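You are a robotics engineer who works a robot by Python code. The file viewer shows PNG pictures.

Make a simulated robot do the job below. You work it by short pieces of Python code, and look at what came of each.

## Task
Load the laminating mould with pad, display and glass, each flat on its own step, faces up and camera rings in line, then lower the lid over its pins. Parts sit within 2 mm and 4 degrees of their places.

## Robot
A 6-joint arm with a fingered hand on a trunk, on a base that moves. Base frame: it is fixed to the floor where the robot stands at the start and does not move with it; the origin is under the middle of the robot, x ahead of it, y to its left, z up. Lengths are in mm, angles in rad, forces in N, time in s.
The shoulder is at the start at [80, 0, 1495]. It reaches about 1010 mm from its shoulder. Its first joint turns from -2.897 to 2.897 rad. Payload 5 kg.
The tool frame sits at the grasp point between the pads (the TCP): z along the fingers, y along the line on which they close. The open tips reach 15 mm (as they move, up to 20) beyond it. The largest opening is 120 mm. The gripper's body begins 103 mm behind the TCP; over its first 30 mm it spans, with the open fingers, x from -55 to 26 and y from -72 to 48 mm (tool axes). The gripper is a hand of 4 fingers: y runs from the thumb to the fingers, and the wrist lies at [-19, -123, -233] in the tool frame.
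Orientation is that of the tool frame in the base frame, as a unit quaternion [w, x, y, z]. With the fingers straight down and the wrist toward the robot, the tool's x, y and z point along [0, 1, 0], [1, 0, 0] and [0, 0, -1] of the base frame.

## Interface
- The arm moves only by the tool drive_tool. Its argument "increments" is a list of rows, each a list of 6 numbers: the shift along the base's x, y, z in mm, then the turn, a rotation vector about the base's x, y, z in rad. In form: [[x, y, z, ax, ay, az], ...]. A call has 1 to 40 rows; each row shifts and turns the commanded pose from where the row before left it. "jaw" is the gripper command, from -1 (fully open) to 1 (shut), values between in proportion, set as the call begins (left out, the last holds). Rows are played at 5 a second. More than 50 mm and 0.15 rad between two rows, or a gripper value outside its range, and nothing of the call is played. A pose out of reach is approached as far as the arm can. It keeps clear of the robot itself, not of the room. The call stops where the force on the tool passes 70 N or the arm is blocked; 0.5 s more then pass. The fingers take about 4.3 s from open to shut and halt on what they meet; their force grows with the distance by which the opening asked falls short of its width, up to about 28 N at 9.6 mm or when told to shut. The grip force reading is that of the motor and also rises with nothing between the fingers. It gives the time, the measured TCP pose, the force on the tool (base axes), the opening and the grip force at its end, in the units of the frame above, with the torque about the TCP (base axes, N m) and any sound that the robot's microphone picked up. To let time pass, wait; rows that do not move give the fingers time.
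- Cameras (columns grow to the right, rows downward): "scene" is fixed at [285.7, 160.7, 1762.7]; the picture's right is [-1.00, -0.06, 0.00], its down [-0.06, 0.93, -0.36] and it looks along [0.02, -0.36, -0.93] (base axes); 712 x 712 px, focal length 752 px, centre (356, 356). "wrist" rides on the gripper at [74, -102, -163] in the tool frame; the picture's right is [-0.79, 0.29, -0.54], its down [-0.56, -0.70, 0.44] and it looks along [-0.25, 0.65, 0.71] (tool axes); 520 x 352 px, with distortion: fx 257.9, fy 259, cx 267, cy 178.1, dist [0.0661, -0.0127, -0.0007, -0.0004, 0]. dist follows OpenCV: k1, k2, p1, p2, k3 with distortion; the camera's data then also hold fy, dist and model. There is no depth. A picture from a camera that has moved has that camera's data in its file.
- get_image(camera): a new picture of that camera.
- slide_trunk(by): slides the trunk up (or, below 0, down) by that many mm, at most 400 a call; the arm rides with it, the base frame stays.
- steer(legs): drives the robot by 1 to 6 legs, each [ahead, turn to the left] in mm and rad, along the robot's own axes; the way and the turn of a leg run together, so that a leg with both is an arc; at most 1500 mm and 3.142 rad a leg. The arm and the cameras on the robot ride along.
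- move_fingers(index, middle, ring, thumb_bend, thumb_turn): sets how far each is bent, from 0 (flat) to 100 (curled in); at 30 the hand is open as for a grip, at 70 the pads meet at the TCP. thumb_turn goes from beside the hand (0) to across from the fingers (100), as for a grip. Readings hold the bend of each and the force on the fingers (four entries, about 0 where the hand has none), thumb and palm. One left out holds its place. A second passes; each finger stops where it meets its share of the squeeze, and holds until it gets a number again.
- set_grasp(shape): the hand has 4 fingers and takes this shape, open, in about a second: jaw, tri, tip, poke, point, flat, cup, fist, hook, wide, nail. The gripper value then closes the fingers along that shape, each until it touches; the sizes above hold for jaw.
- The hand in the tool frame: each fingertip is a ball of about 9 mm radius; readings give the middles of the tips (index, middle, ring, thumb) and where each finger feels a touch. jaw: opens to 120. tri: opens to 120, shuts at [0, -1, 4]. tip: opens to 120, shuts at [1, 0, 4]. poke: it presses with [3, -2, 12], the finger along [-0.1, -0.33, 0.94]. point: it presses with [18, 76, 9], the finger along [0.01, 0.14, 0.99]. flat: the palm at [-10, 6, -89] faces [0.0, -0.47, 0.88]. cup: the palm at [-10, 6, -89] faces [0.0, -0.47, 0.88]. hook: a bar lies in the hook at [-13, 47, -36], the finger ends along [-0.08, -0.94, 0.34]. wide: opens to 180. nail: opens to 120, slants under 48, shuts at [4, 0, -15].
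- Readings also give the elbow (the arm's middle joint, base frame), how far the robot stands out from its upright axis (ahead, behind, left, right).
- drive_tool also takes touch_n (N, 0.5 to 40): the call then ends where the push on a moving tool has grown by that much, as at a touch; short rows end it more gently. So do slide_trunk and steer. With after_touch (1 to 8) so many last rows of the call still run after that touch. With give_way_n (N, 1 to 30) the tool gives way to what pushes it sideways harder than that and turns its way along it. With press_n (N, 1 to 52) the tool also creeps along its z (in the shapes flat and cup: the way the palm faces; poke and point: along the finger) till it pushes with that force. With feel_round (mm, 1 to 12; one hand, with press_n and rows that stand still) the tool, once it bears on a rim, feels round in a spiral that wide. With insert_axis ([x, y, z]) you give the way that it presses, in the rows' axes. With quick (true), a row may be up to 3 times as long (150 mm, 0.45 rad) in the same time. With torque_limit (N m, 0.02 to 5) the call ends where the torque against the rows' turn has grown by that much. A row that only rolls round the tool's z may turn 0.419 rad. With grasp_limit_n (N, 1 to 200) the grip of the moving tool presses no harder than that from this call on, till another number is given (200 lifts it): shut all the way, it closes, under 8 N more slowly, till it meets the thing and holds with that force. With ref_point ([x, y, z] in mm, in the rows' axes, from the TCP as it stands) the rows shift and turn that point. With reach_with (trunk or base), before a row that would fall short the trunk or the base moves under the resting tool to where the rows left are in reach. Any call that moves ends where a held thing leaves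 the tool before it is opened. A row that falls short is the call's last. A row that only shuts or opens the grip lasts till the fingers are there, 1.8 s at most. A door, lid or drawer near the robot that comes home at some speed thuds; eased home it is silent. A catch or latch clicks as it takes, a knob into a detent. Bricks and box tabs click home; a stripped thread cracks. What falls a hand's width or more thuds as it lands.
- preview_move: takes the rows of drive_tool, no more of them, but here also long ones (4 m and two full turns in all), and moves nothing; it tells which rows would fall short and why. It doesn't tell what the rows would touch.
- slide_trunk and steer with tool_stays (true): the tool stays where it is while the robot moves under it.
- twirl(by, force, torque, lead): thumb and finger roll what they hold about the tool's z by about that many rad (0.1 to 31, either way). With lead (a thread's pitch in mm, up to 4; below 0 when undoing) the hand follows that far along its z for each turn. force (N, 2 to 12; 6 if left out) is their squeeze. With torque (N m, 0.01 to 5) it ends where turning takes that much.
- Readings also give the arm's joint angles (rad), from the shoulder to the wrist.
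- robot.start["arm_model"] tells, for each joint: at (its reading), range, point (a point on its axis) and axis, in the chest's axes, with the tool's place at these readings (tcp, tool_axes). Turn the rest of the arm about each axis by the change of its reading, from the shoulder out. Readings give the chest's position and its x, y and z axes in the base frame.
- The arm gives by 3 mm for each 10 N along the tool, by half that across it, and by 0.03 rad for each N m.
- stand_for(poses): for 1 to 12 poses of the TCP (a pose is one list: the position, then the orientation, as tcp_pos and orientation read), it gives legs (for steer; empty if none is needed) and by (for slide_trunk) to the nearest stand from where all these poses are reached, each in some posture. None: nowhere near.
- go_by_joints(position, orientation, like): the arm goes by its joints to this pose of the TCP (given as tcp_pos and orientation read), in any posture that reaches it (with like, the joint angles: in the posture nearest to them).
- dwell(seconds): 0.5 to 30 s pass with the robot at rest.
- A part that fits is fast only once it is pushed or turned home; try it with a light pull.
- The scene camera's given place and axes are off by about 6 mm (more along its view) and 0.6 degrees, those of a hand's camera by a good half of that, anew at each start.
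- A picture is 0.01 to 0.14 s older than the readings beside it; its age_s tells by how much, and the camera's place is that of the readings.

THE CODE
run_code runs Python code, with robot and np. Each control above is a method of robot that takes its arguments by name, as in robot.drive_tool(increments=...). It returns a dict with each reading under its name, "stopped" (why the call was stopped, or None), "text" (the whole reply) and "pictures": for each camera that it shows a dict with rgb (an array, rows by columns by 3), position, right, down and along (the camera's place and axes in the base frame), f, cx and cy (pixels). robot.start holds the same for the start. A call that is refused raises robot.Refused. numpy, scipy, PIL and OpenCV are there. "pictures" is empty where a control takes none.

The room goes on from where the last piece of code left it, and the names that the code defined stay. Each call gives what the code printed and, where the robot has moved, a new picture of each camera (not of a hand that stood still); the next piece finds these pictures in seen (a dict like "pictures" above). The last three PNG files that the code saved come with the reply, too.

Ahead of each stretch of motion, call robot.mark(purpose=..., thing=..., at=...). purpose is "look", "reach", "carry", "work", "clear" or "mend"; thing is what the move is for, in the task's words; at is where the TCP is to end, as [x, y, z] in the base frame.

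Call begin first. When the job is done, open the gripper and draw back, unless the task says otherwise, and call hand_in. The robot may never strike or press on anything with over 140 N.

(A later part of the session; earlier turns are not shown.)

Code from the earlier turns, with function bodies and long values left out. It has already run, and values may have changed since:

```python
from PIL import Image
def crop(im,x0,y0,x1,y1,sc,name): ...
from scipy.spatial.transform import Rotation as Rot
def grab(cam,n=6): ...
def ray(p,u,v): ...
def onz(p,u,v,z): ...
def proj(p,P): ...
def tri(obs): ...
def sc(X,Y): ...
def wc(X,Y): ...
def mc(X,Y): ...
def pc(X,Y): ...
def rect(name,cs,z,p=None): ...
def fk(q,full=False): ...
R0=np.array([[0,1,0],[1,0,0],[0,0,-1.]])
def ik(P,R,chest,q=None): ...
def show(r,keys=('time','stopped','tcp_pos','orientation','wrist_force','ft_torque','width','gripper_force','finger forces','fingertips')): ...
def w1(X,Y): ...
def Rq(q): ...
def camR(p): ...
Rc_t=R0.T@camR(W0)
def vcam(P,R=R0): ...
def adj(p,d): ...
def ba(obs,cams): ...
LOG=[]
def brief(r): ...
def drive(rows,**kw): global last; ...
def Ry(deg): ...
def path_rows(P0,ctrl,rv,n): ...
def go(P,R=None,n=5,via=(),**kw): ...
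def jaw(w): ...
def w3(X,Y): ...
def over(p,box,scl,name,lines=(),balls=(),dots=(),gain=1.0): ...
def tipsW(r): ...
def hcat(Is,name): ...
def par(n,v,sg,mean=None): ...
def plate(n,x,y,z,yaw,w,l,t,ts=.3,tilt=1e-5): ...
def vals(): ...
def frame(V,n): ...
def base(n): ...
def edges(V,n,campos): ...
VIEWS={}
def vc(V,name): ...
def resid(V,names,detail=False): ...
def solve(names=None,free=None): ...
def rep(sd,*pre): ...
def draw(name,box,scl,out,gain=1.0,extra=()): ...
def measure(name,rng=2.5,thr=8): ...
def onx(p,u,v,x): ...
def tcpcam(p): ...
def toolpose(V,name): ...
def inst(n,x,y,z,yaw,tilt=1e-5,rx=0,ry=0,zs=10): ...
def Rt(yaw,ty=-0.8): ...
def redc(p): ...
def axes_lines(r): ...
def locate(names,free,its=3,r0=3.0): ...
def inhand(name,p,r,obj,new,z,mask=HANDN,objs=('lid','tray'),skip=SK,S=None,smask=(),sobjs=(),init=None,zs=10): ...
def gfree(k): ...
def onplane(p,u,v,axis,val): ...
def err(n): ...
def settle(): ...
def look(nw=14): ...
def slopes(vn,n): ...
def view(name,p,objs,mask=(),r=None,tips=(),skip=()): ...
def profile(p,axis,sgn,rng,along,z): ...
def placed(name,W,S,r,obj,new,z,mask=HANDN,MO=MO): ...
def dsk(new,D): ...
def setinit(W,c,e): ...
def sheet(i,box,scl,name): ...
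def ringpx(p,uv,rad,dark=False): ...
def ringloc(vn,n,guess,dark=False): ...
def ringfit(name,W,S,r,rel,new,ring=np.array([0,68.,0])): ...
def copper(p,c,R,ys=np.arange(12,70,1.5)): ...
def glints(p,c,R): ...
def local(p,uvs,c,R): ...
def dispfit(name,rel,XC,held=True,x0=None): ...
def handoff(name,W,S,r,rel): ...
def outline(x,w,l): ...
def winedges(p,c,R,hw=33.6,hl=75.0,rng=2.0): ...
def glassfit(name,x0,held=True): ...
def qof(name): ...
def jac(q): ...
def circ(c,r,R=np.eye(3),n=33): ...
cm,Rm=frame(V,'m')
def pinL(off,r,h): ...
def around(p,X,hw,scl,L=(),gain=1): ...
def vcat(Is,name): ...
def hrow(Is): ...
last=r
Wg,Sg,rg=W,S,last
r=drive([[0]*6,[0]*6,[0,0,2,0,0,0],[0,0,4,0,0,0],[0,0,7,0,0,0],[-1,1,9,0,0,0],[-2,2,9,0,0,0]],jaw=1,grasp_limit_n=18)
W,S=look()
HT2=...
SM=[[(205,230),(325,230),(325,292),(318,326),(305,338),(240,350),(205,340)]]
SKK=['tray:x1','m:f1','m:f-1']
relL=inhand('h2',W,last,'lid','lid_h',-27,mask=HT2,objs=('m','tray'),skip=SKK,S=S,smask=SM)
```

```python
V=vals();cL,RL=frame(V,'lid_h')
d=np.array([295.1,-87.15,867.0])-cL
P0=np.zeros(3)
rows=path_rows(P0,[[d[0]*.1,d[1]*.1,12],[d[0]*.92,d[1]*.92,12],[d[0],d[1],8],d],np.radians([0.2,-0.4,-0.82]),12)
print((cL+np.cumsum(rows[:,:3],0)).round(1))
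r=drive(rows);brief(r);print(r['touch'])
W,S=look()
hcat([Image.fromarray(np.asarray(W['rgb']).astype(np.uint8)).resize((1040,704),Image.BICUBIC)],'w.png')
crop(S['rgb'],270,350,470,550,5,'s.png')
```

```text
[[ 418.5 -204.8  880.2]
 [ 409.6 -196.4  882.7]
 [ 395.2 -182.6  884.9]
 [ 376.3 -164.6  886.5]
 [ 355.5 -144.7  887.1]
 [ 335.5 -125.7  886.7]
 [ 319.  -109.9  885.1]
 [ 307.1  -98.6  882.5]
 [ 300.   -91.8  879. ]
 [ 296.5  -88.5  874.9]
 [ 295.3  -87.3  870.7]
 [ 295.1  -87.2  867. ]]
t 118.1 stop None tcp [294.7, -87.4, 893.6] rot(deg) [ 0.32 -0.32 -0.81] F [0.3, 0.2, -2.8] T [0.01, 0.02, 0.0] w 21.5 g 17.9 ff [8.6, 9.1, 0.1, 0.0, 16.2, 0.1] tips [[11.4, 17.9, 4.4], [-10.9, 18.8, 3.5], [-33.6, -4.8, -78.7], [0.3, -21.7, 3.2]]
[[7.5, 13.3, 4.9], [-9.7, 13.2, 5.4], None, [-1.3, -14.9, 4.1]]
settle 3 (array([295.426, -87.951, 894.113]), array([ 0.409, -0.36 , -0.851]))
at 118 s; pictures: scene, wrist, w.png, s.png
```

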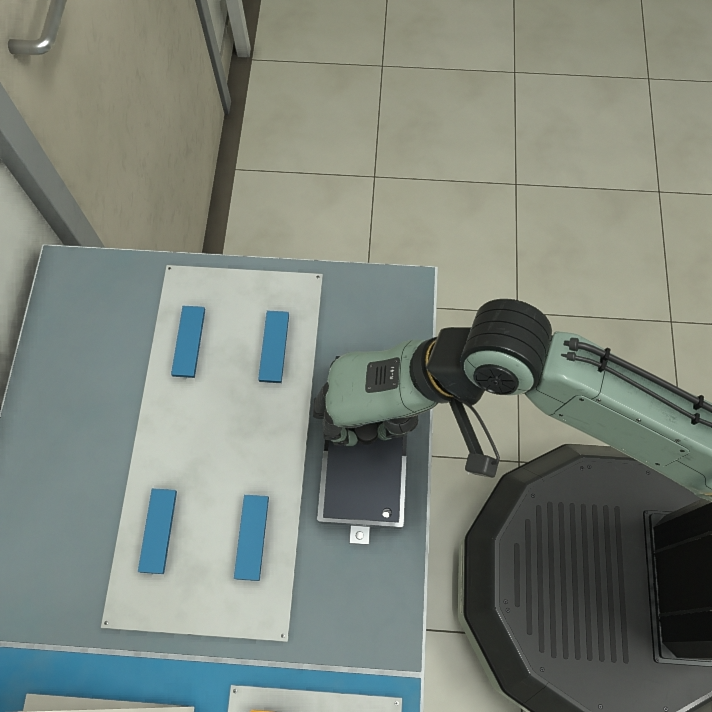

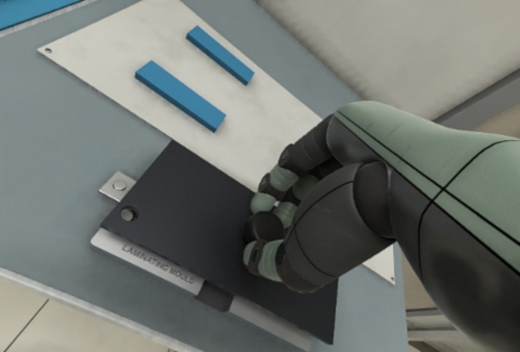

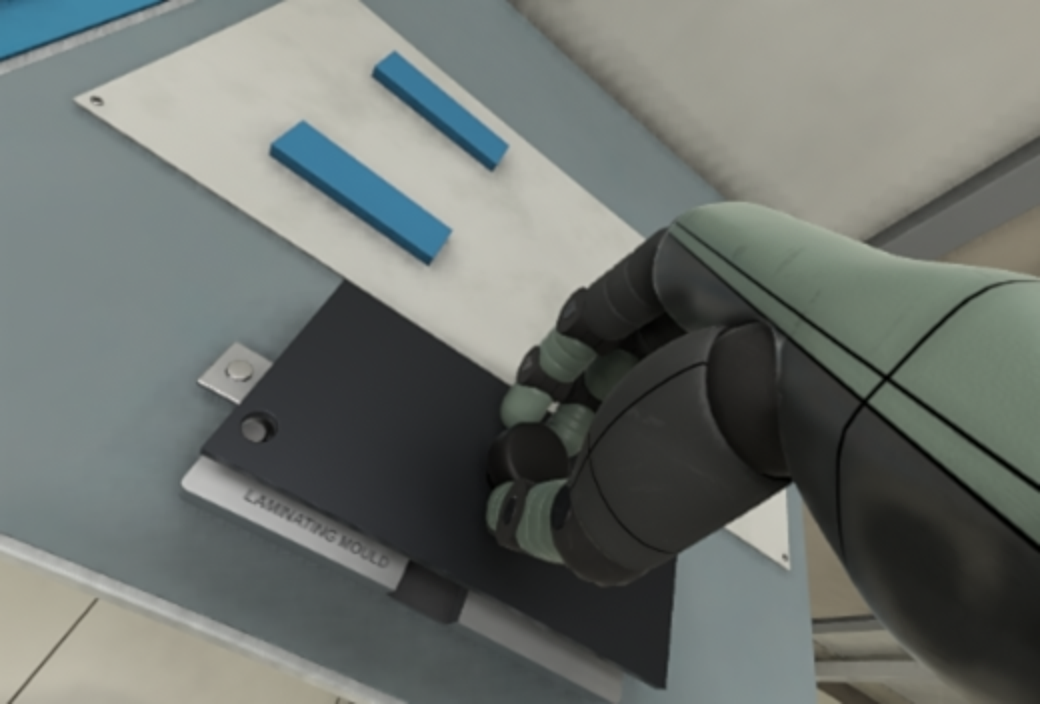

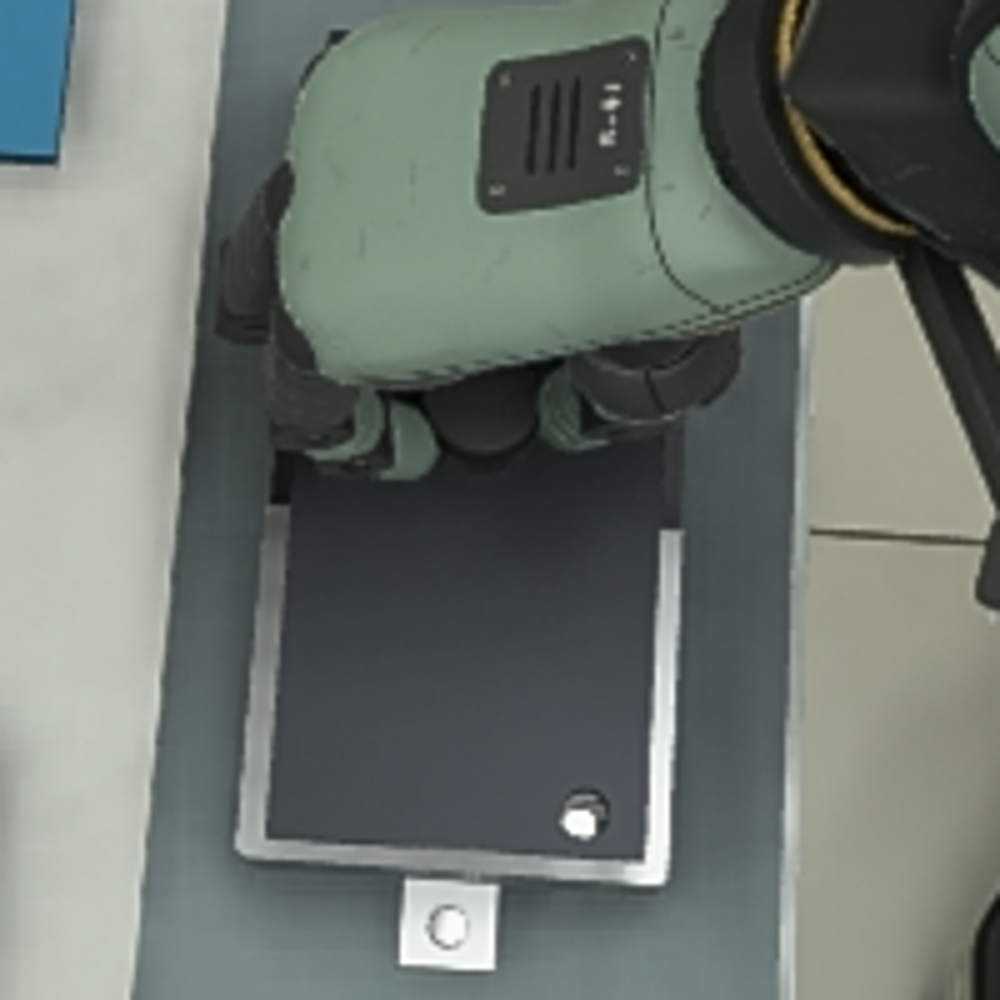

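```python
SM2=[[(305,330),(520,330),(520,440),(410,452),(305,452)]]
def lidoff(name,W,S,r,rel):
    P,rv=tcpcam(W);R=camR(W)@Rc_t.T;c=P+R@rel[0];e=Rot.from_matrix(R@rel[1]).as_euler('xyz',degrees=True);new='lid_'+name
    inst(new,*c,e[2],tilt=3,rx=e[0],ry=e[1])
    sk=SKK+[f'm:i{a}{sx}{sy}' for a in 'xy' for sx in(1,-1) for sy in (1,-1)]
    view('W'+name,W,[new,'m','tray'],mask=HT2,r=r,skip=sk);view('S'+name,S,[new],mask=SM2,skip=sk)
    def occ(V,n,X,cam):
        if n==new: return False
        c,R=frame(V,new);o=R.T@(cam['position']-c);x=R.T@(X-c)
        for z in(0,-5):
            h=o+(x-o)*(o[2]-z)/(o[2]-x[2])
            if abs(h[0])<45+3 and abs(h[1])<102+3: return True
        return False
    VIEWS['W'+name]['occ']=occ
    sd=locate(['W'+name,'S'+name],[new+'.'],its=4,r0=2.5);rep(sd,new+'.')
    V=vals();P,R=toolpose(V,'W'+name);cm,Rm=frame(V,'m');c,Ro=frame(V,new)
    for lab,(cc,RR) in(('by hand',(P+R@rel[0],R@rel[1])),('by edges',(c,Ro))):
        x=np.r_[Rm.T@(cc-cm),Rot.from_matrix(Rm.T@RR).as_euler('xyz',degrees=True)]
        hs=[Rm.T@(cc+RR@np.array([sx*-30,sx*92,-5])-cm)-[sx*-30,sx*92,0] for sx in(1,-1)]
        print(lab,x.round(2),'big',hs[0].round(2),'small',hs[1].round(2))
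    rl=(R.T@(c-P),R.T@Ro);print('tool',P,np.degrees(Rot.from_matrix(R@R0.T).as_rotvec()),'in hand',rl[0],Rot.from_matrix(R0@rl[1]).as_euler('xyz',degrees=True))
    return rl
rel2=lidoff('i2',W,S,last,relL)
draw('Wi2',(0,100,400,352),3,'a.png',gain=1.6)
V=vals();c,Ro=frame(V,'lid_i2')
def holeL(c,Ro,off=(-29.8,92.2),r=5.7): return [(circ(c+Ro@np.array([off[0],off[1],z]),r,Ro),col) for z,col in((0,'lime'),(-5,'cyan'))]
pt=[(circ(cm+Rm@np.array([-29.8,92.2,16]),4),'red')]
LL=holeL(c,Ro)+pt
PT=cm+Rm@np.array([-29.8,92.2,16])
rows=[hrow([around(vc(V,'Wi2'),PT,15,12,l,1.5),around(vc(V,'Si2'),PT,9,20,l,1.2),around(vc(V,'We2'),PT,15,12,l[-1:],1),around(vc(V,'Sf2'),PT,9,20,l[-1:],.6)]) for l in([],LL)]
vcat(rows,'b.png')
```

```text
lid_i2. x=294.32±0.11 y=-88.46±0.12 z=866.99±0.23 yaw=0.41±0.08 rx=-0.23±0.16 ry=-0.78±0.30
by hand [-0.72 -1.41 26.29 -0.21 -0.22  0.16] big [-0.95 -1.51 20.83] small [-0.45 -1.35 21.75]
by edges [-0.79 -1.31 26.43 -0.23 -0.78  0.27] big [-1.14 -1.47 20.66] small [-0.3  -1.19 22.2 ]
tool [293.718 -87.533 894.032] [ 0.311 -0.323 -0.856] in hand [-1.07   0.461 27.042] [-0.532 -0.451  1.266]
at 118 s; pictures: a.png, b.png
```

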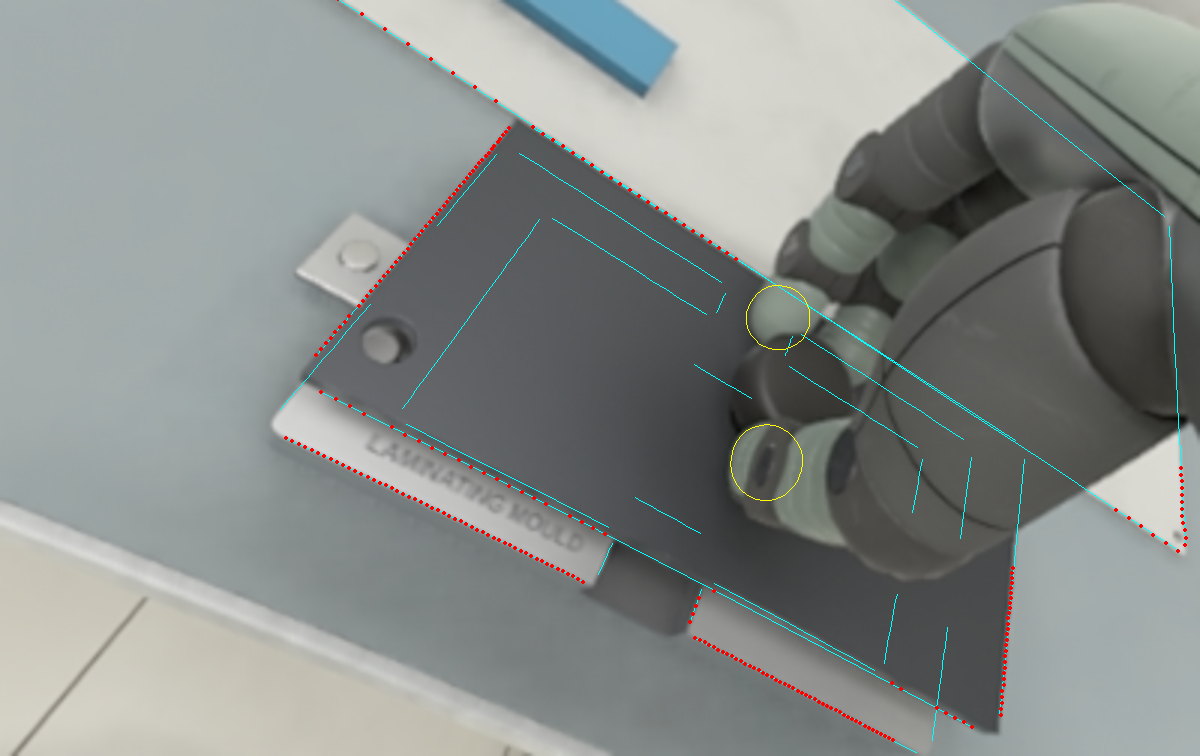

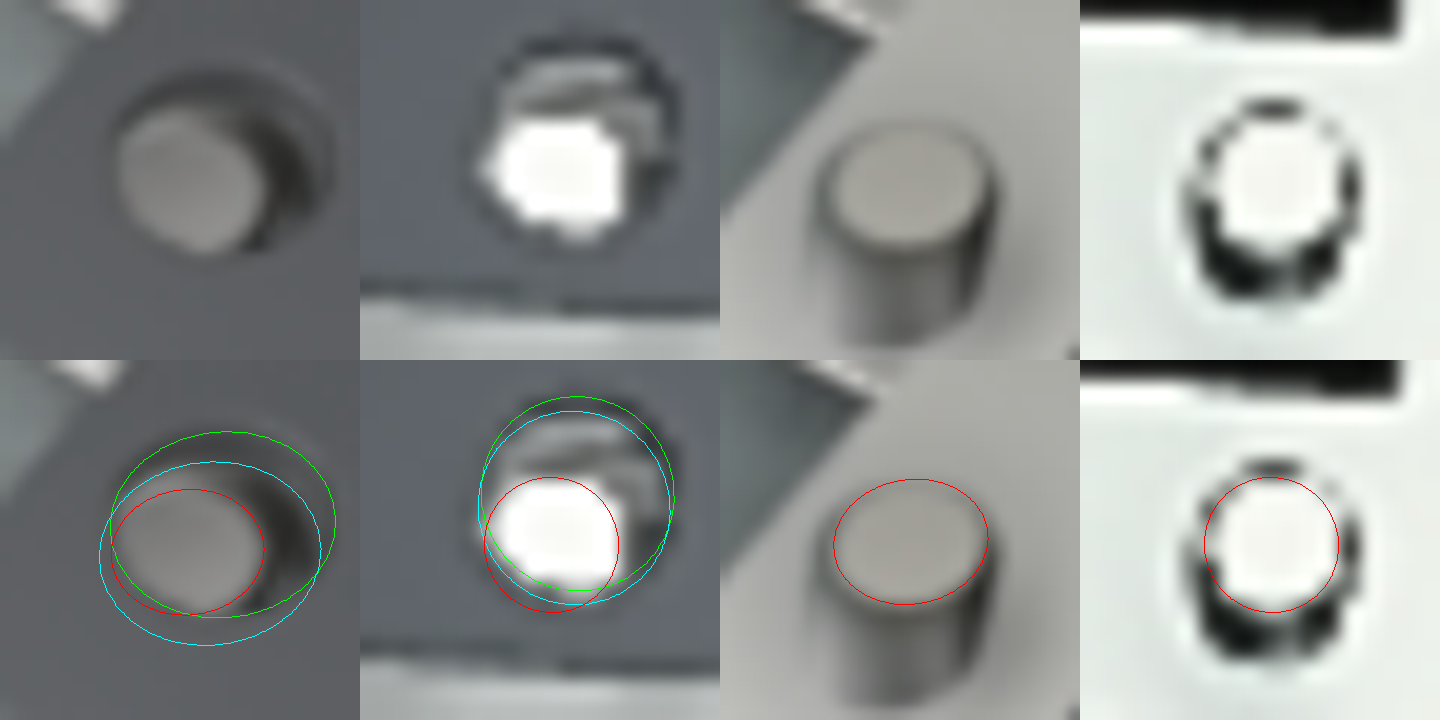

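```python
r=drive([[0.75,1.25,-2,0,0,np.radians(-0.18)],[0,0,-1.6,0,0,0]]);brief(r)
W,S=look()
rel3=lidoff('j2',W,S,last,relL)
def pinpic(n):
    V=vals();c,Ro=frame(V,'lid_'+n);LL=holeL(c,Ro)+pt
    vcat([hrow([around(vc(V,'W'+n),PT,15,12,l,1.5) for l in([],LL)]+[around(vc(V,'S'+n),PT,9,20,l,1.2) for l in([],LL)])],'b.png')
pinpic('j2')
```

```text
t 118.8 stop None tcp [294.0, -84.9, 889.5] rot(deg) [ 0.41 -0.24 -0.81] F [0.1, 0.7, -3.4] T [0.02, -0.01, 0.01] w 21.5 g 18.2 ff [8.6, 9.0, 0.1, 0.1, 16.2, 0.0] tips [[11.4, 17.9, 4.4], [-10.9, 18.8, 3.5], [-33.6, -4.8, -78.7], [0.3, -21.7, 3.2]]
settle 3 (array([293.892, -86.007, 890.213]), array([ 0.28 , -0.155, -0.733]))
lid_j2. x=294.43±0.10 y=-86.00±0.14 z=864.74±0.23 yaw=0.45±0.08 rx=0.038±0.2 ry=-2.45±0.33
by hand [-0.56  1.23 22.94 -0.28 -0.1   0.16] big [-0.81  1.12 17.44] small [-0.3   1.29 18.44]
by edges [-0.67  1.16 24.19  0.04 -2.45  0.31] big [-0.93  1.   17.97] small [ 0.01  1.32 20.41]
tool [293.925 -84.864 890.685] [ 0.243 -0.202 -0.855] in hand [-1.234  0.427 25.941] [-0.202 -2.243  1.313]
at 119 s; pictures: scene, wrist, b.png
```

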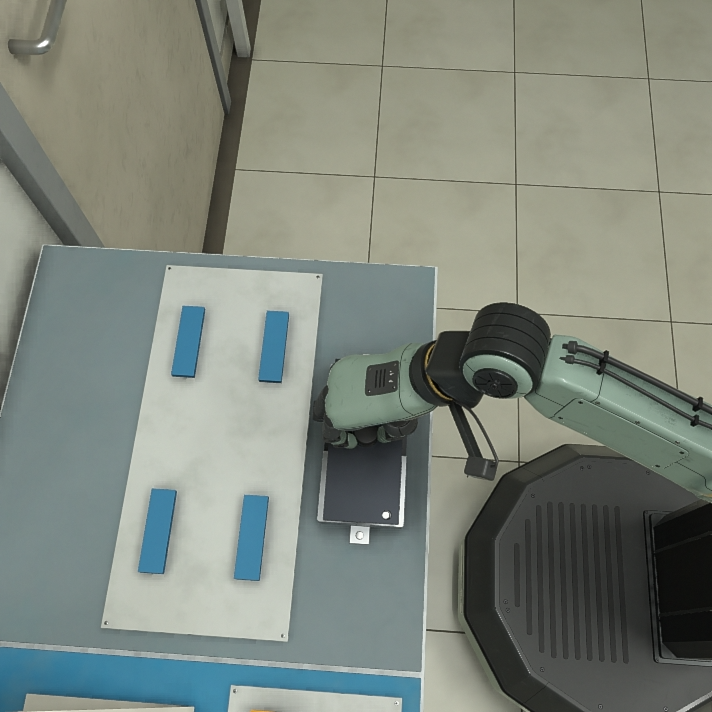

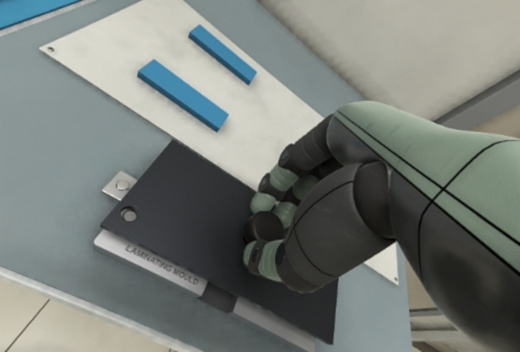

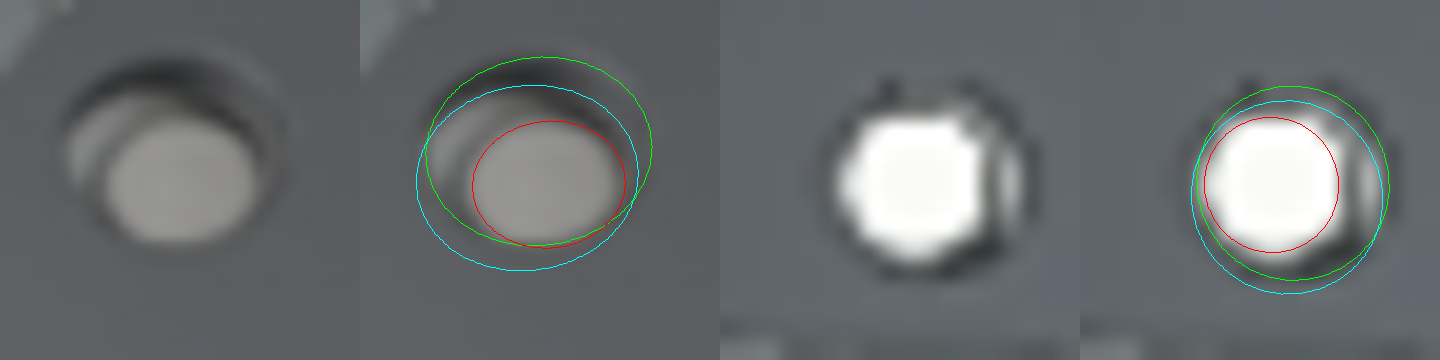

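```python
AM=robot.start['arm_model'];print(AM)
for q in LOG[-7:]: print(q['time'],q['joint angles'],q['chest position'])
```

```text
{'at': [1.03533, 0.35849, 0.0, 1.88443, 0.56479, -1.83085, -0.77056], 'range': [[-2.86234, 2.86234], [-1.15192, 2.16421], [0.0, 0.0], [0.03491, 2.56563], [-2.86234, 2.86234], [-2.00713, 2.00713], [-3.00197, 3.00197]], 'point': [[79.9, 0.2, 105.1], [79.9, 0.2, 0.1], [101.8, -36.7, -114.3], [171.3, -153.9, -367.5], [227.0, -247.8, -330.1], [319.3, -403.3, -186.2], [361.4, -403.4, -242.1]], 'axis': [[0.0001, -0.0001, -1.0], [-0.8601, -0.5102, 0.0], [0.0, 0.0, 0.0], [-0.8601, -0.5102, 0.0], [0.3992, -0.673, 0.6227], [-0.5564, -0.7176, -0.4188], [0.6016, -0.0003, -0.7988]], 'slides': [False, False, False, False, False, False, False], 'tcp': [442.2, -384.0, -419.2], 'tool_axes': [[0.0001, 1.0, -0.0003], [1.0, -0.0001, -0.0003], [-0.0003, -0.0003, -1.0]]}
106.3 [0.412, -0.136, 0.0, 1.787, 0.356, -1.105, -0.456] [-203.4, 0.1, 1494.8]
107.6 [0.408, -0.136, 0.0, 1.902, 0.339, -1.21, -0.41] [-203.0, -0.2, 1494.7]
111.3 [0.506, 0.262, 0.0, 1.4, 0.333, -1.105, -0.567] [-202.9, -0.4, 1494.8]
113.3 [0.499, 0.257, 0.0, 1.41, 0.33, -1.105, -0.559] [-203.0, -0.2, 1494.8]
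115.2 [0.494, 0.248, 0.0, 1.52, 0.312, -1.199, -0.52] [-202.7, -0.3, 1494.8]
118.1 [0.349, -0.168, 0.0, 1.965, 0.223, -1.185, -0.353] [-202.6, -0.2, 1494.8]
118.8 [0.342, -0.169, 0.0, 1.958, 0.22, -1.175, -0.347] [-202.7, -0.3, 1494.8]
at 119 s; pictures: none, as the robot has not moved
```

```python
def fk(q):
    Rr=np.eye(3);t=np.zeros(3)
    for i in range(7):
        ax=np.array(AM['axis'][i]);pt_=np.array(AM['point'][i])
        Ri=Rot.from_rotvec(ax*(q[i]-AM['at'][i])).as_matrix();t=t+Rr@(pt_-Ri@pt_);Rr=Rr@Ri
    return Rr@np.array(AM['tcp'])+t,Rr
IDX=[0,1,3,4,5,6]
def jac(q):
    p,Rr=fk(q);J=[]
    for i in IDX:
        q2=np.array(q,float);q2[i]+=1e-5;p2,R2=fk(q2);J.append(np.r_[p2-p,np.degrees(Rot.from_matrix(R2@Rr.T).as_rotvec())]/1e-2)
    return np.array(J).T   # per mrad
q=np.array(last['joint angles']);J=jac(q);print(J.round(3))
cmd=np.array([.75,1.25,-3.6,0,0,-.18]);act=np.array([293.925-293.718,-84.864+87.533,890.685-894.032,.243-.311,-.202+.323,0.001])
print('cmd dq',np.linalg.solve(J,cmd).round(2),'act dq',np.linalg.solve(J,act).round(2),'read',((q-LOG[-2]['joint angles'])*1e3)[IDX].round(1))
for lab,v in(('down',[0,0,-1,0,0,0]),('+x',[1,0,0,0,0,0]),('-y',[0,-1,0,0,0,0]),('yaw-',[0,0,0,0,0,-.1])): print(lab,np.linalg.solve(J,v).round(2))
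q2=np.array(LOG[-4]['joint angles']);J2=jac(q2)
print('cmd dq',np.linalg.solve(J2,[0,2.9,.4,0,0,0]).round(2),'read',((q2-LOG[-5]['joint angles'])*1e3)[IDX].round(1))
```

```text
[[-0.084  0.569  0.185  0.072  0.221  0.016]
 [-0.416 -0.203 -0.066  0.24  -0.092  0.042]
 [ 0.     0.421  0.451  0.059  0.111  0.012]
 [ 0.    -0.019 -0.019  0.053 -0.016  0.035]
 [-0.    -0.054 -0.054 -0.019 -0.054 -0.   ]
 [-0.057  0.     0.     0.012 -0.012 -0.046]]
cmd dq [-5.73 -0.69 -9.95 -4.48 12.28  6.65] act dq [-9.7  -1.61 -7.53 -6.88  9.35  7.8 ] read [-7. -1. -7. -3. 10.  6.]
down [-0.   -0.26 -2.7   0.27  2.89 -0.7 ]
+x [-1.08  2.33 -2.12 -0.68  0.03  1.17]
-y [ 3.04  0.83 -0.76  1.86 -0.72 -3.12]
yaw- [-0.62 -0.26  0.24 -1.45  0.53  2.44]
cmd dq [-5.27 -3.66  6.34 -3.44 -0.83  6.53] read [-7. -5. 10. -3.  0.  8.]
at 119 s; pictures: none, as the robot has not moved
```

```python
r=drive([[0.5,-0.75,-1.0,0,0,np.radians(-0.1)],[0,0,-1.3,0,0,0]]);brief(r)
W,S=look()
rel4=lidoff('k2',W,S,last,relL);pinpic('k2')
```

```text
t 119.6 stop None tcp [295.6, -84.9, 887.1] rot(deg) [ 0.41 -0.24 -1.3 ] F [-0.3, 0.6, -3.6] T [-0.01, -0.01, 0.03] w 21.5 g 17.8 ff [8.6, 9.1, 0.0, 0.1, 16.3, 0.0] tips [[11.4, 17.9, 4.4], [-10.9, 18.8, 3.5], [-33.6, -4.8, -78.7], [0.3, -21.7, 3.2]]
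settle 3 (array([294.951, -85.342, 886.752]), array([ 0.279, -0.234, -1.315]))
lid_k2. x=295.38±0.10 y=-87.23±0.15 z=860.89±0.39 yaw=-0.11±0.08 rx=-0.07672±0.2 ry=-0.0984±0.6
by hand [ 0.42 -0.14 20.16 -0.21 -0.16 -0.36] big [ 1.01  0.03 14.74] small [-0.15 -0.34 15.58]
by edges [ 0.27 -0.08 20.33 -0.08 -0.1  -0.25] big [ 0.68  0.04 15.16] small [-0.11 -0.21 15.51]
tool [294.887 -86.253 887.907] [ 0.313 -0.266 -1.372] in hand [-1.112  0.388 27.016] [-0.387  0.171  1.267]
at 120 s; pictures: scene, wrist, b.png
```

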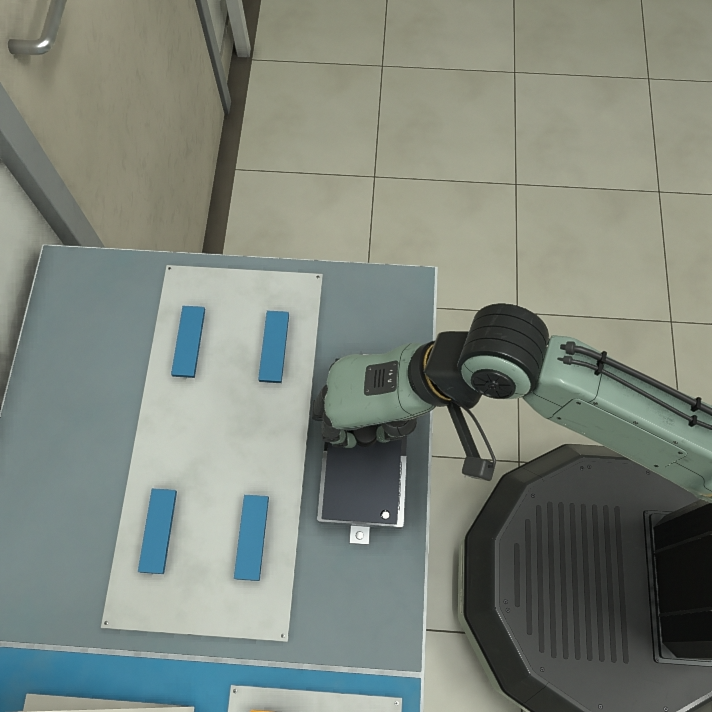

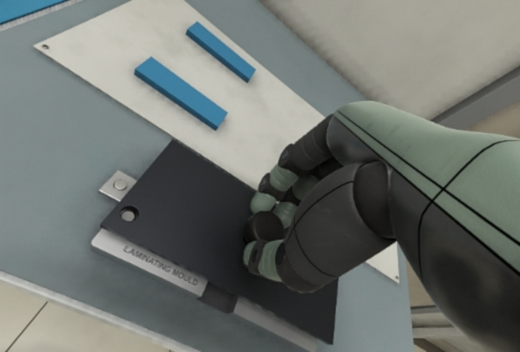

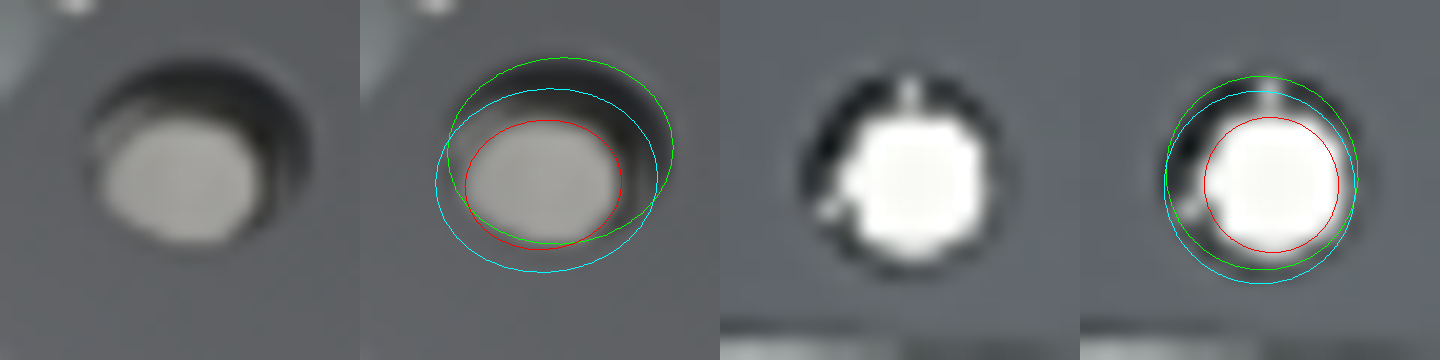

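```python
r=drive([[-0.15,0,-1.2,0,0,0],[0,0,-1.2,0,0,0],[0,0,-1.3,0,0,0],[0,0,-1.3,0,0,0]],touch_n=3);brief(r)
W,S=look()
rel5=lidoff('l2',W,S,last,relL);pinpic('l2')
```

```text
t 120.9 stop None tcp [295.5, -85.9, 882.4] rot(deg) [ 0.41 -0.24 -1.3 ] F [-0.1, -0.3, -4.4] T [-0.01, 0.0, -0.02] w 21.6 g 18.5 ff [7.1, 9.0, 0.0, 0.0, 15.8, 0.0] tips [[11.8, 18.0, 5.4], [-10.9, 18.8, 3.5], [-33.6, -4.8, -78.7], [0.3, -21.7, 3.2]]
settle 3 (array([296.16 , -86.192, 880.896]), array([ 0.375, -0.216, -1.273]))
lid_l2. x=295.45±0.11 y=-86.87±0.14 z=855.70±0.23 yaw=0.14±0.08 rx=-0.12±0.18 ry=0.18±0.31
by hand [ 0.52  0.09 14.99 -0.19 -0.14 -0.33] big [1.06 0.24 9.61] small [-0.   -0.1  10.38]
by edges [ 0.35  0.28 15.14 -0.12  0.18 -0.  ] big [ 0.33  0.27 10.03] small [ 0.33  0.27 10.25]
tool [294.997 -86.038 882.739] [ 0.331 -0.246 -1.344] in hand [-0.976  0.355 27.039] [-0.452  0.427  1.482]
at 121 s; pictures: scene, wrist, b.png
```

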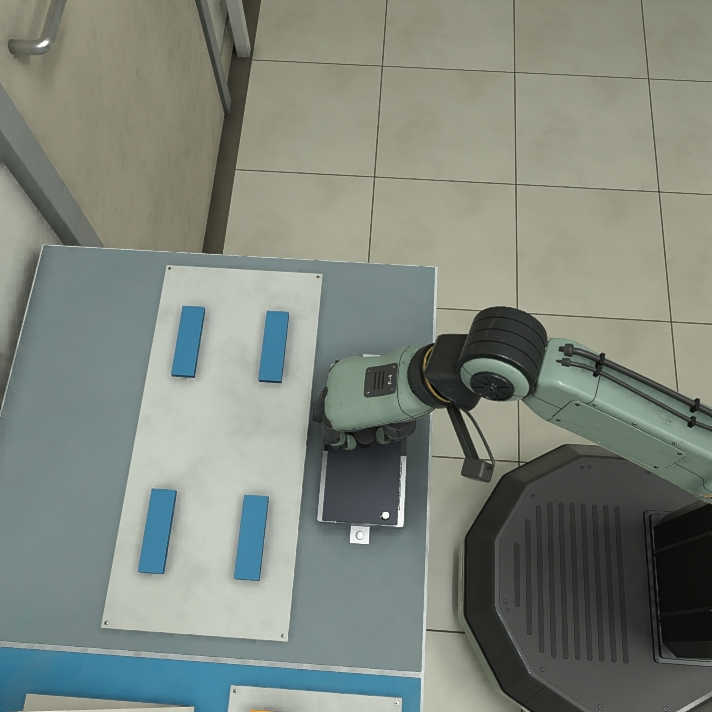

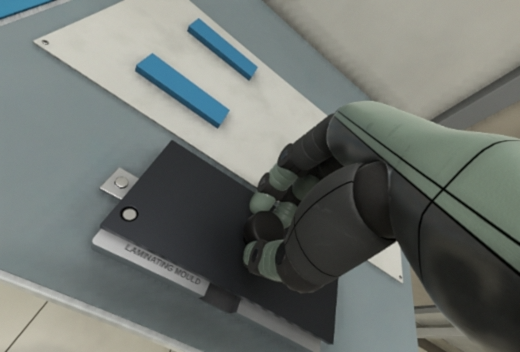

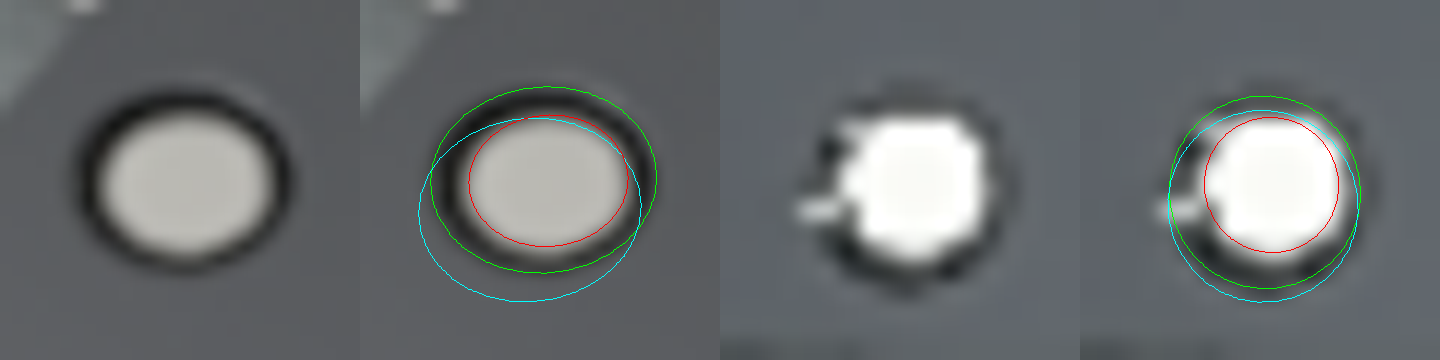

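```python
r=drive([[-0.1,0,-2,0,0,0],[0,0,-2.5,0,0,0],[0,0,-2.2,0,0,0],[0,0,-1.6,0,0,0],[0,0,-1.1,0,0,0],[0,0,-.8,0,0,0],[0,0,-.7,0,0,0],[0,0,-.6,0,0,0]],touch_n=4.5);brief(r)
W,S=look()
rel6=lidoff('m2',W,S,last,rel5);pinpic('m2')
draw('Wm2',(0,100,400,352),3,'a.png',gain=1.6)
```

```text
t 123.2 stop stopped in row 8: the force on the tool changed by as much as was asked; the commanded pose now lies on the row's line, as far along as the tool got tcp [295.6, -85.0, 873.3] rot(deg) [ 0.49 -0.32 -1.3 ] F [-0.9, -0.8, -1.4] T [0.03, -0.03, 0.03] w 21.4 g 17.8 ff [7.6, 8.9, 0.0, 0.1, 15.9, 0.0] tips [[11.8, 18.0, 5.4], [-10.9, 18.8, 3.5], [-33.6, -4.8, -78.7], [0.3, -21.7, 3.2]]
settle 3 (array([295.388, -85.932, 872.301]), array([ 0.299, -0.164, -1.288]))
lid_m2. x=295.45±0.10 y=-86.39±0.14 z=846.34±0.22 yaw=0.06407±0.08 rx=-0.21±0.19 ry=-0.38±0.32
by hand [-0.    0.56  5.81 -0.18  0.21 -0.01] big [-0.    0.55  0.63] small [-0.04  0.54  0.98]
by edges [ 0.35  0.76  5.79 -0.21 -0.38 -0.08] big [0.51 0.78 0.26] small [0.26 0.7  1.32]
tool [294.664 -85.73  873.403] [ 0.274 -0.208 -1.356] in hand [-0.77   0.705 27.061] [-0.479 -0.163  1.421]
at 123 s; pictures: scene, wrist, b.png, a.png
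```

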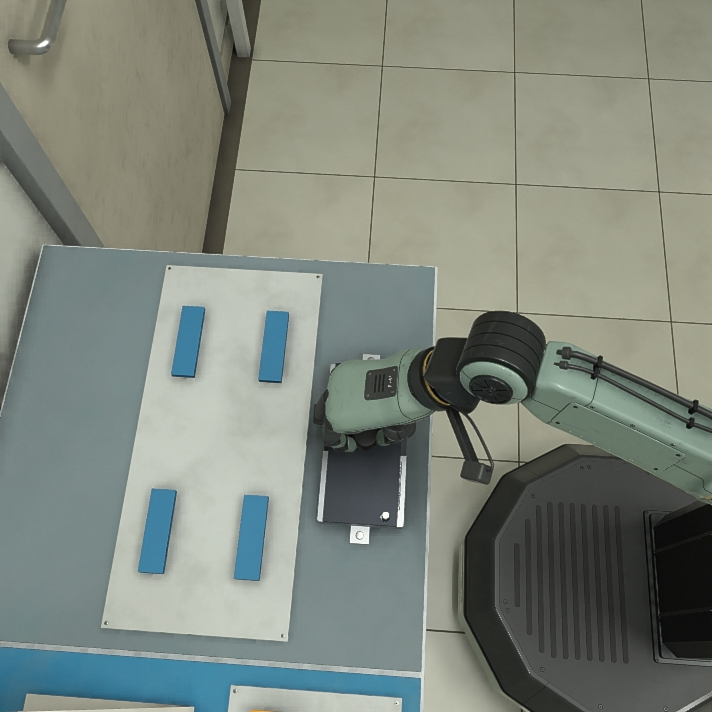

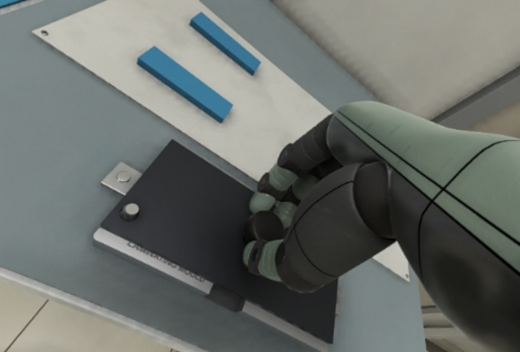

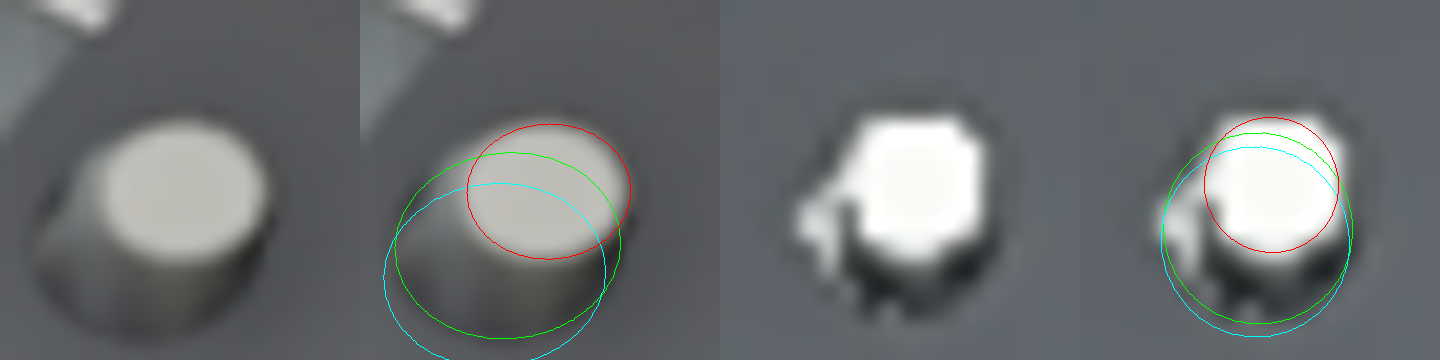

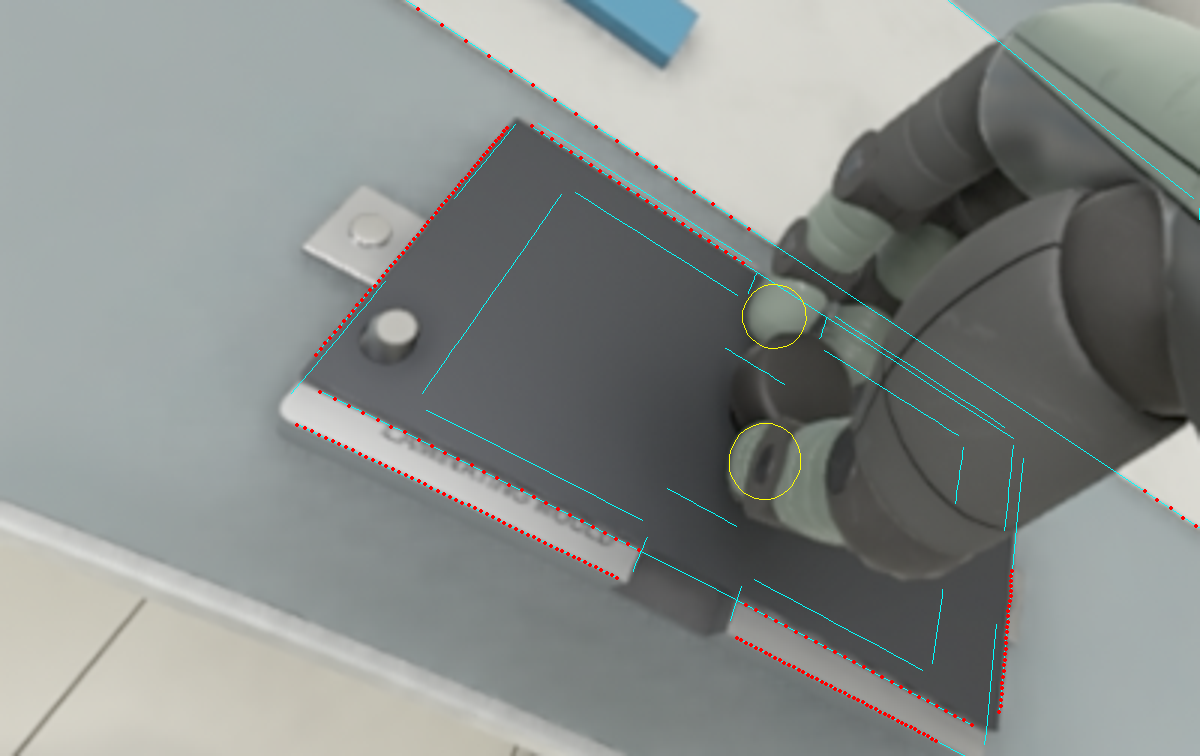

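```python
robot.mark(purpose='clear',thing='lid',at=[235,-200,990])
P0=np.array([295.,-85.8,873.])
rows=path_rows(P0,[[295,-85.8,915],[295,-88,960],[265,-140,985],[235,-200,990]],[0,0,0],10)
print((P0+np.cumsum(rows[:,:3],0)).round(1));print(robot.preview_move(increments=rows.tolist())['text'])
r=drive([[0]*6],jaw=jaw(52));brief(r)
if r['width']>40 and max(r['finger forces'])<1:
    r=drive(rows,jaw=jaw(80));brief(r)
W,S=look()
hcat([Image.fromarray(np.asarray(W['rgb']).astype(np.uint8)).resize((1040,704),Image.BICUBIC)],'w.png')
crop(S['rgb'],270,350,470,550,5,'s.png')
```

```text
[[ 295.   -85.9  883.8]
 [ 294.6  -86.7  898.6]
 [ 293.2  -89.6  916.1]
 [ 289.8  -96.   934.3]
 [ 283.8 -107.3  951.4]
 [ 274.9 -123.6  966. ]
 [ 264.2 -143.8  977. ]
 [ 252.9 -165.2  984.2]
 [ 242.6 -184.9  988.2]
 [ 235.  -200.   990. ]]
every row is in reach
fingertips at the last pose, as now bent (base frame): [[253.0, -187.0, 985.0], [254.0, -210.0, 986.0], [229.0, -232.0, 1067.0], [213.0, -198.0, 986.0]]
t 124.7 stop None tcp [295.6, -85.0, 873.2] rot(deg) [ 0.49 -0.32 -1.3 ] F [-0.4, 0.2, 0.2] T [0.0, 0.02, -0.04] w 51.5 g 0.1 ff [0.0, 0.0, 0.0, 0.0, 0.0, 0.0] tips [[11.3, 34.3, 4.7], [-10.7, 35.1, 5.0], [-32.6, -8.1, -66.1], [-0.3, -35.5, 2.9]]
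t 127.1 stop None tcp [235.3, -202.2, 991.5] rot(deg) [ 0.65 -0.49 -1.21] F [-0.1, 1.1, -0.4] T [0.01, -0.01, 0.01] w 78.5 g 0.1 ff [0.0, 0.0, 0.0, 0.1, 0.0, 0.0] tips [[10.5, 48.5, 5.2], [-11.4, 49.4, 5.2], [-32.6, -8.1, -66.1], [-1.0, -49.7, 3.3]]
settle 3 (array([ 234.966, -202.053,  990.743]), array([ 0.494, -0.496, -1.268]))
at 127 s; pictures: scene, wrist, w.png, s.png
```

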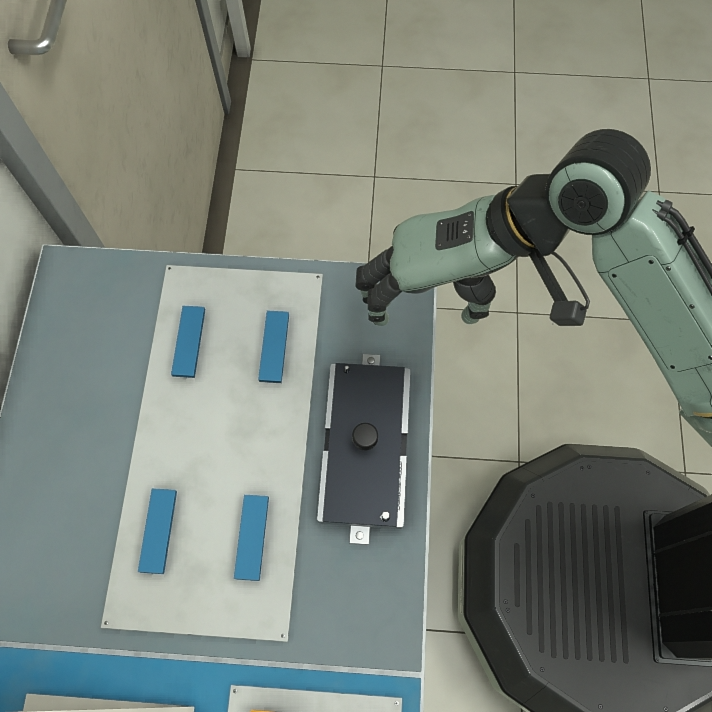

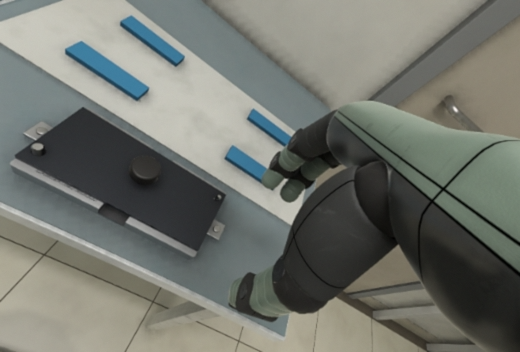

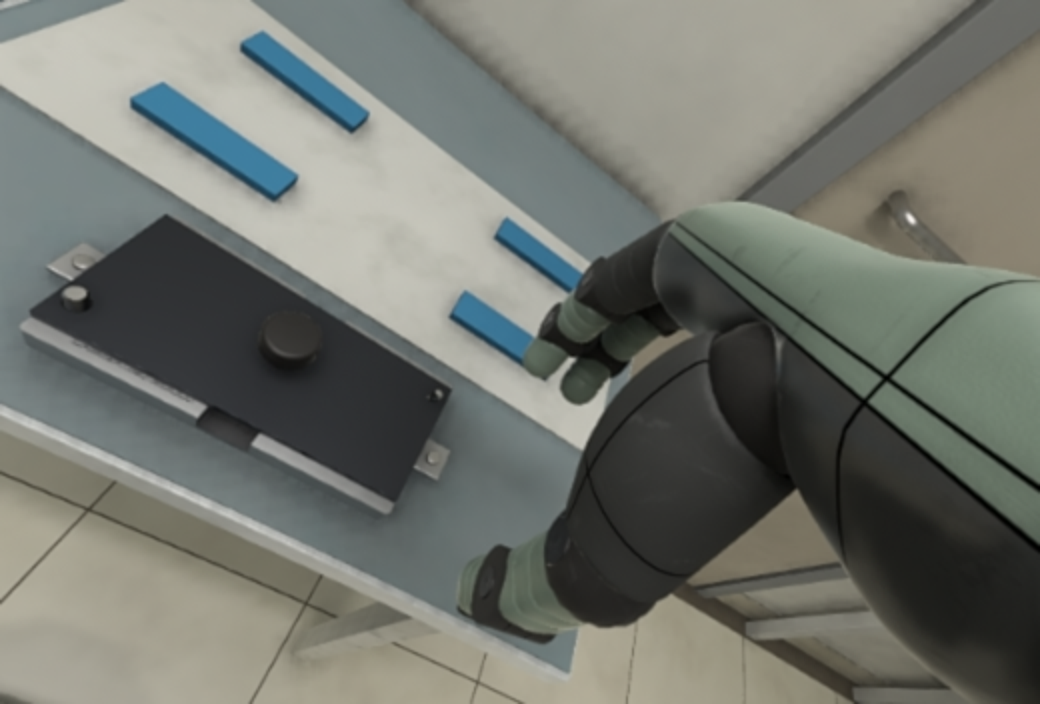

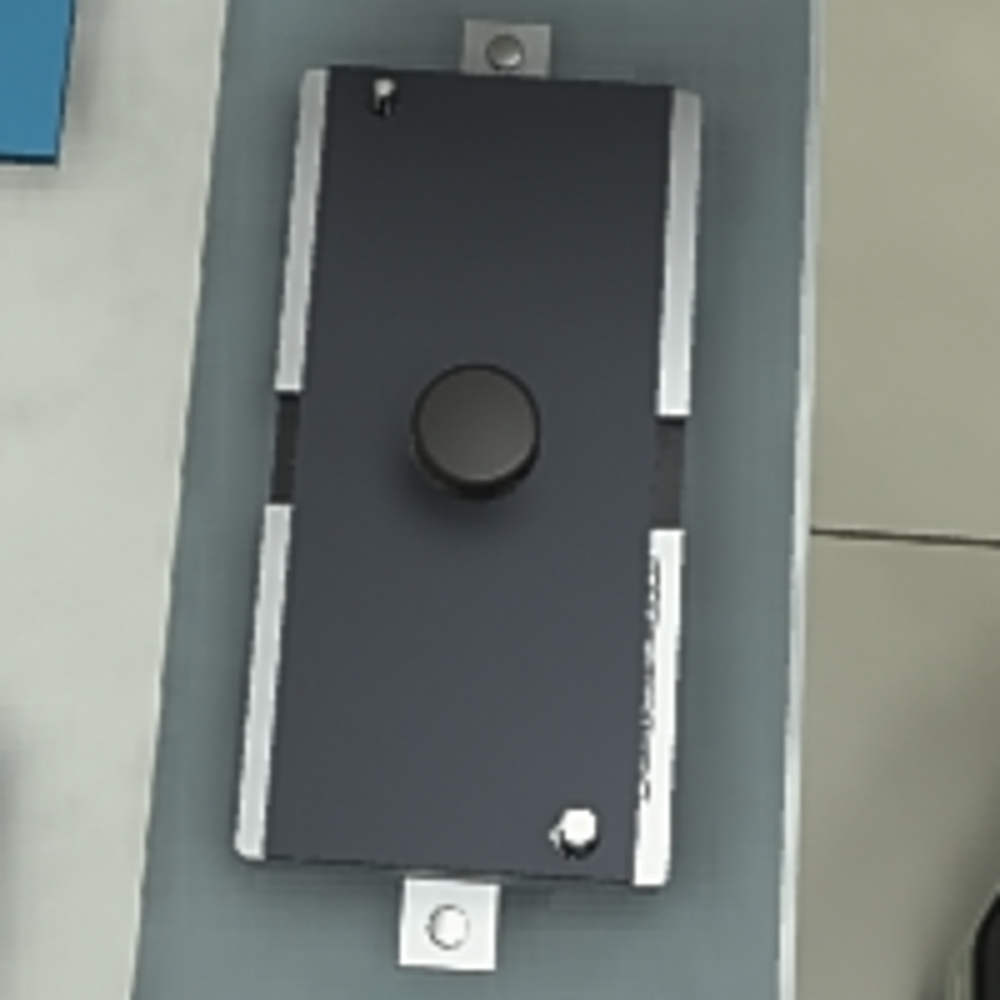

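```python
inst('lid_z',295.3,-86.7,846,0.1,tilt=3)
sk=SKK+[f'm:i{a}{sx}{sy}' for a in 'xy' for sx in(1,-1) for sy in (1,-1)]+[f'm:oy{sx}{sy}' for sx in(1,-1) for sy in (1,-1)]+[f'm:n{sx}{sy}' for sx in(1,-1) for sy in (1,-1)]+['m:ox11','m:ox1-1']
view('Wz2',W,['lid_z','m','tray'],mask=[[(520,150),(380,98),(340,96),(290,130),(258,170),(258,190),(285,210),(275,260),(226,275),(226,325),(520,352)]],r=last,skip=sk);view('Sz2',S,['lid_z'],skip=sk+['lid_z:y1'])
sd=locate(['Wz2','Sz2'],['lid_z.'],its=4,r0=2);rep(sd,'lid_z.')
V=vals();c,Ro=frame(V,'lid_z');print(Rm.T@(c-cm),Rot.from_matrix(Rm.T@Ro).as_euler('xyz',degrees=True))
over(vc(V,'Wz2'),(0,95,245,270),5,'a.png',gain=1.7)
```

```text
lid_z. x=295.55±0.10 y=-86.51±0.27 z=846.21±0.26 yaw=0.14±0.09 rx=-0.03678±0.3 ry=-0.14±0.30
[0.454 0.638 5.655] [-0.037 -0.14  -0.003]
at 127 s; pictures: a.png
```

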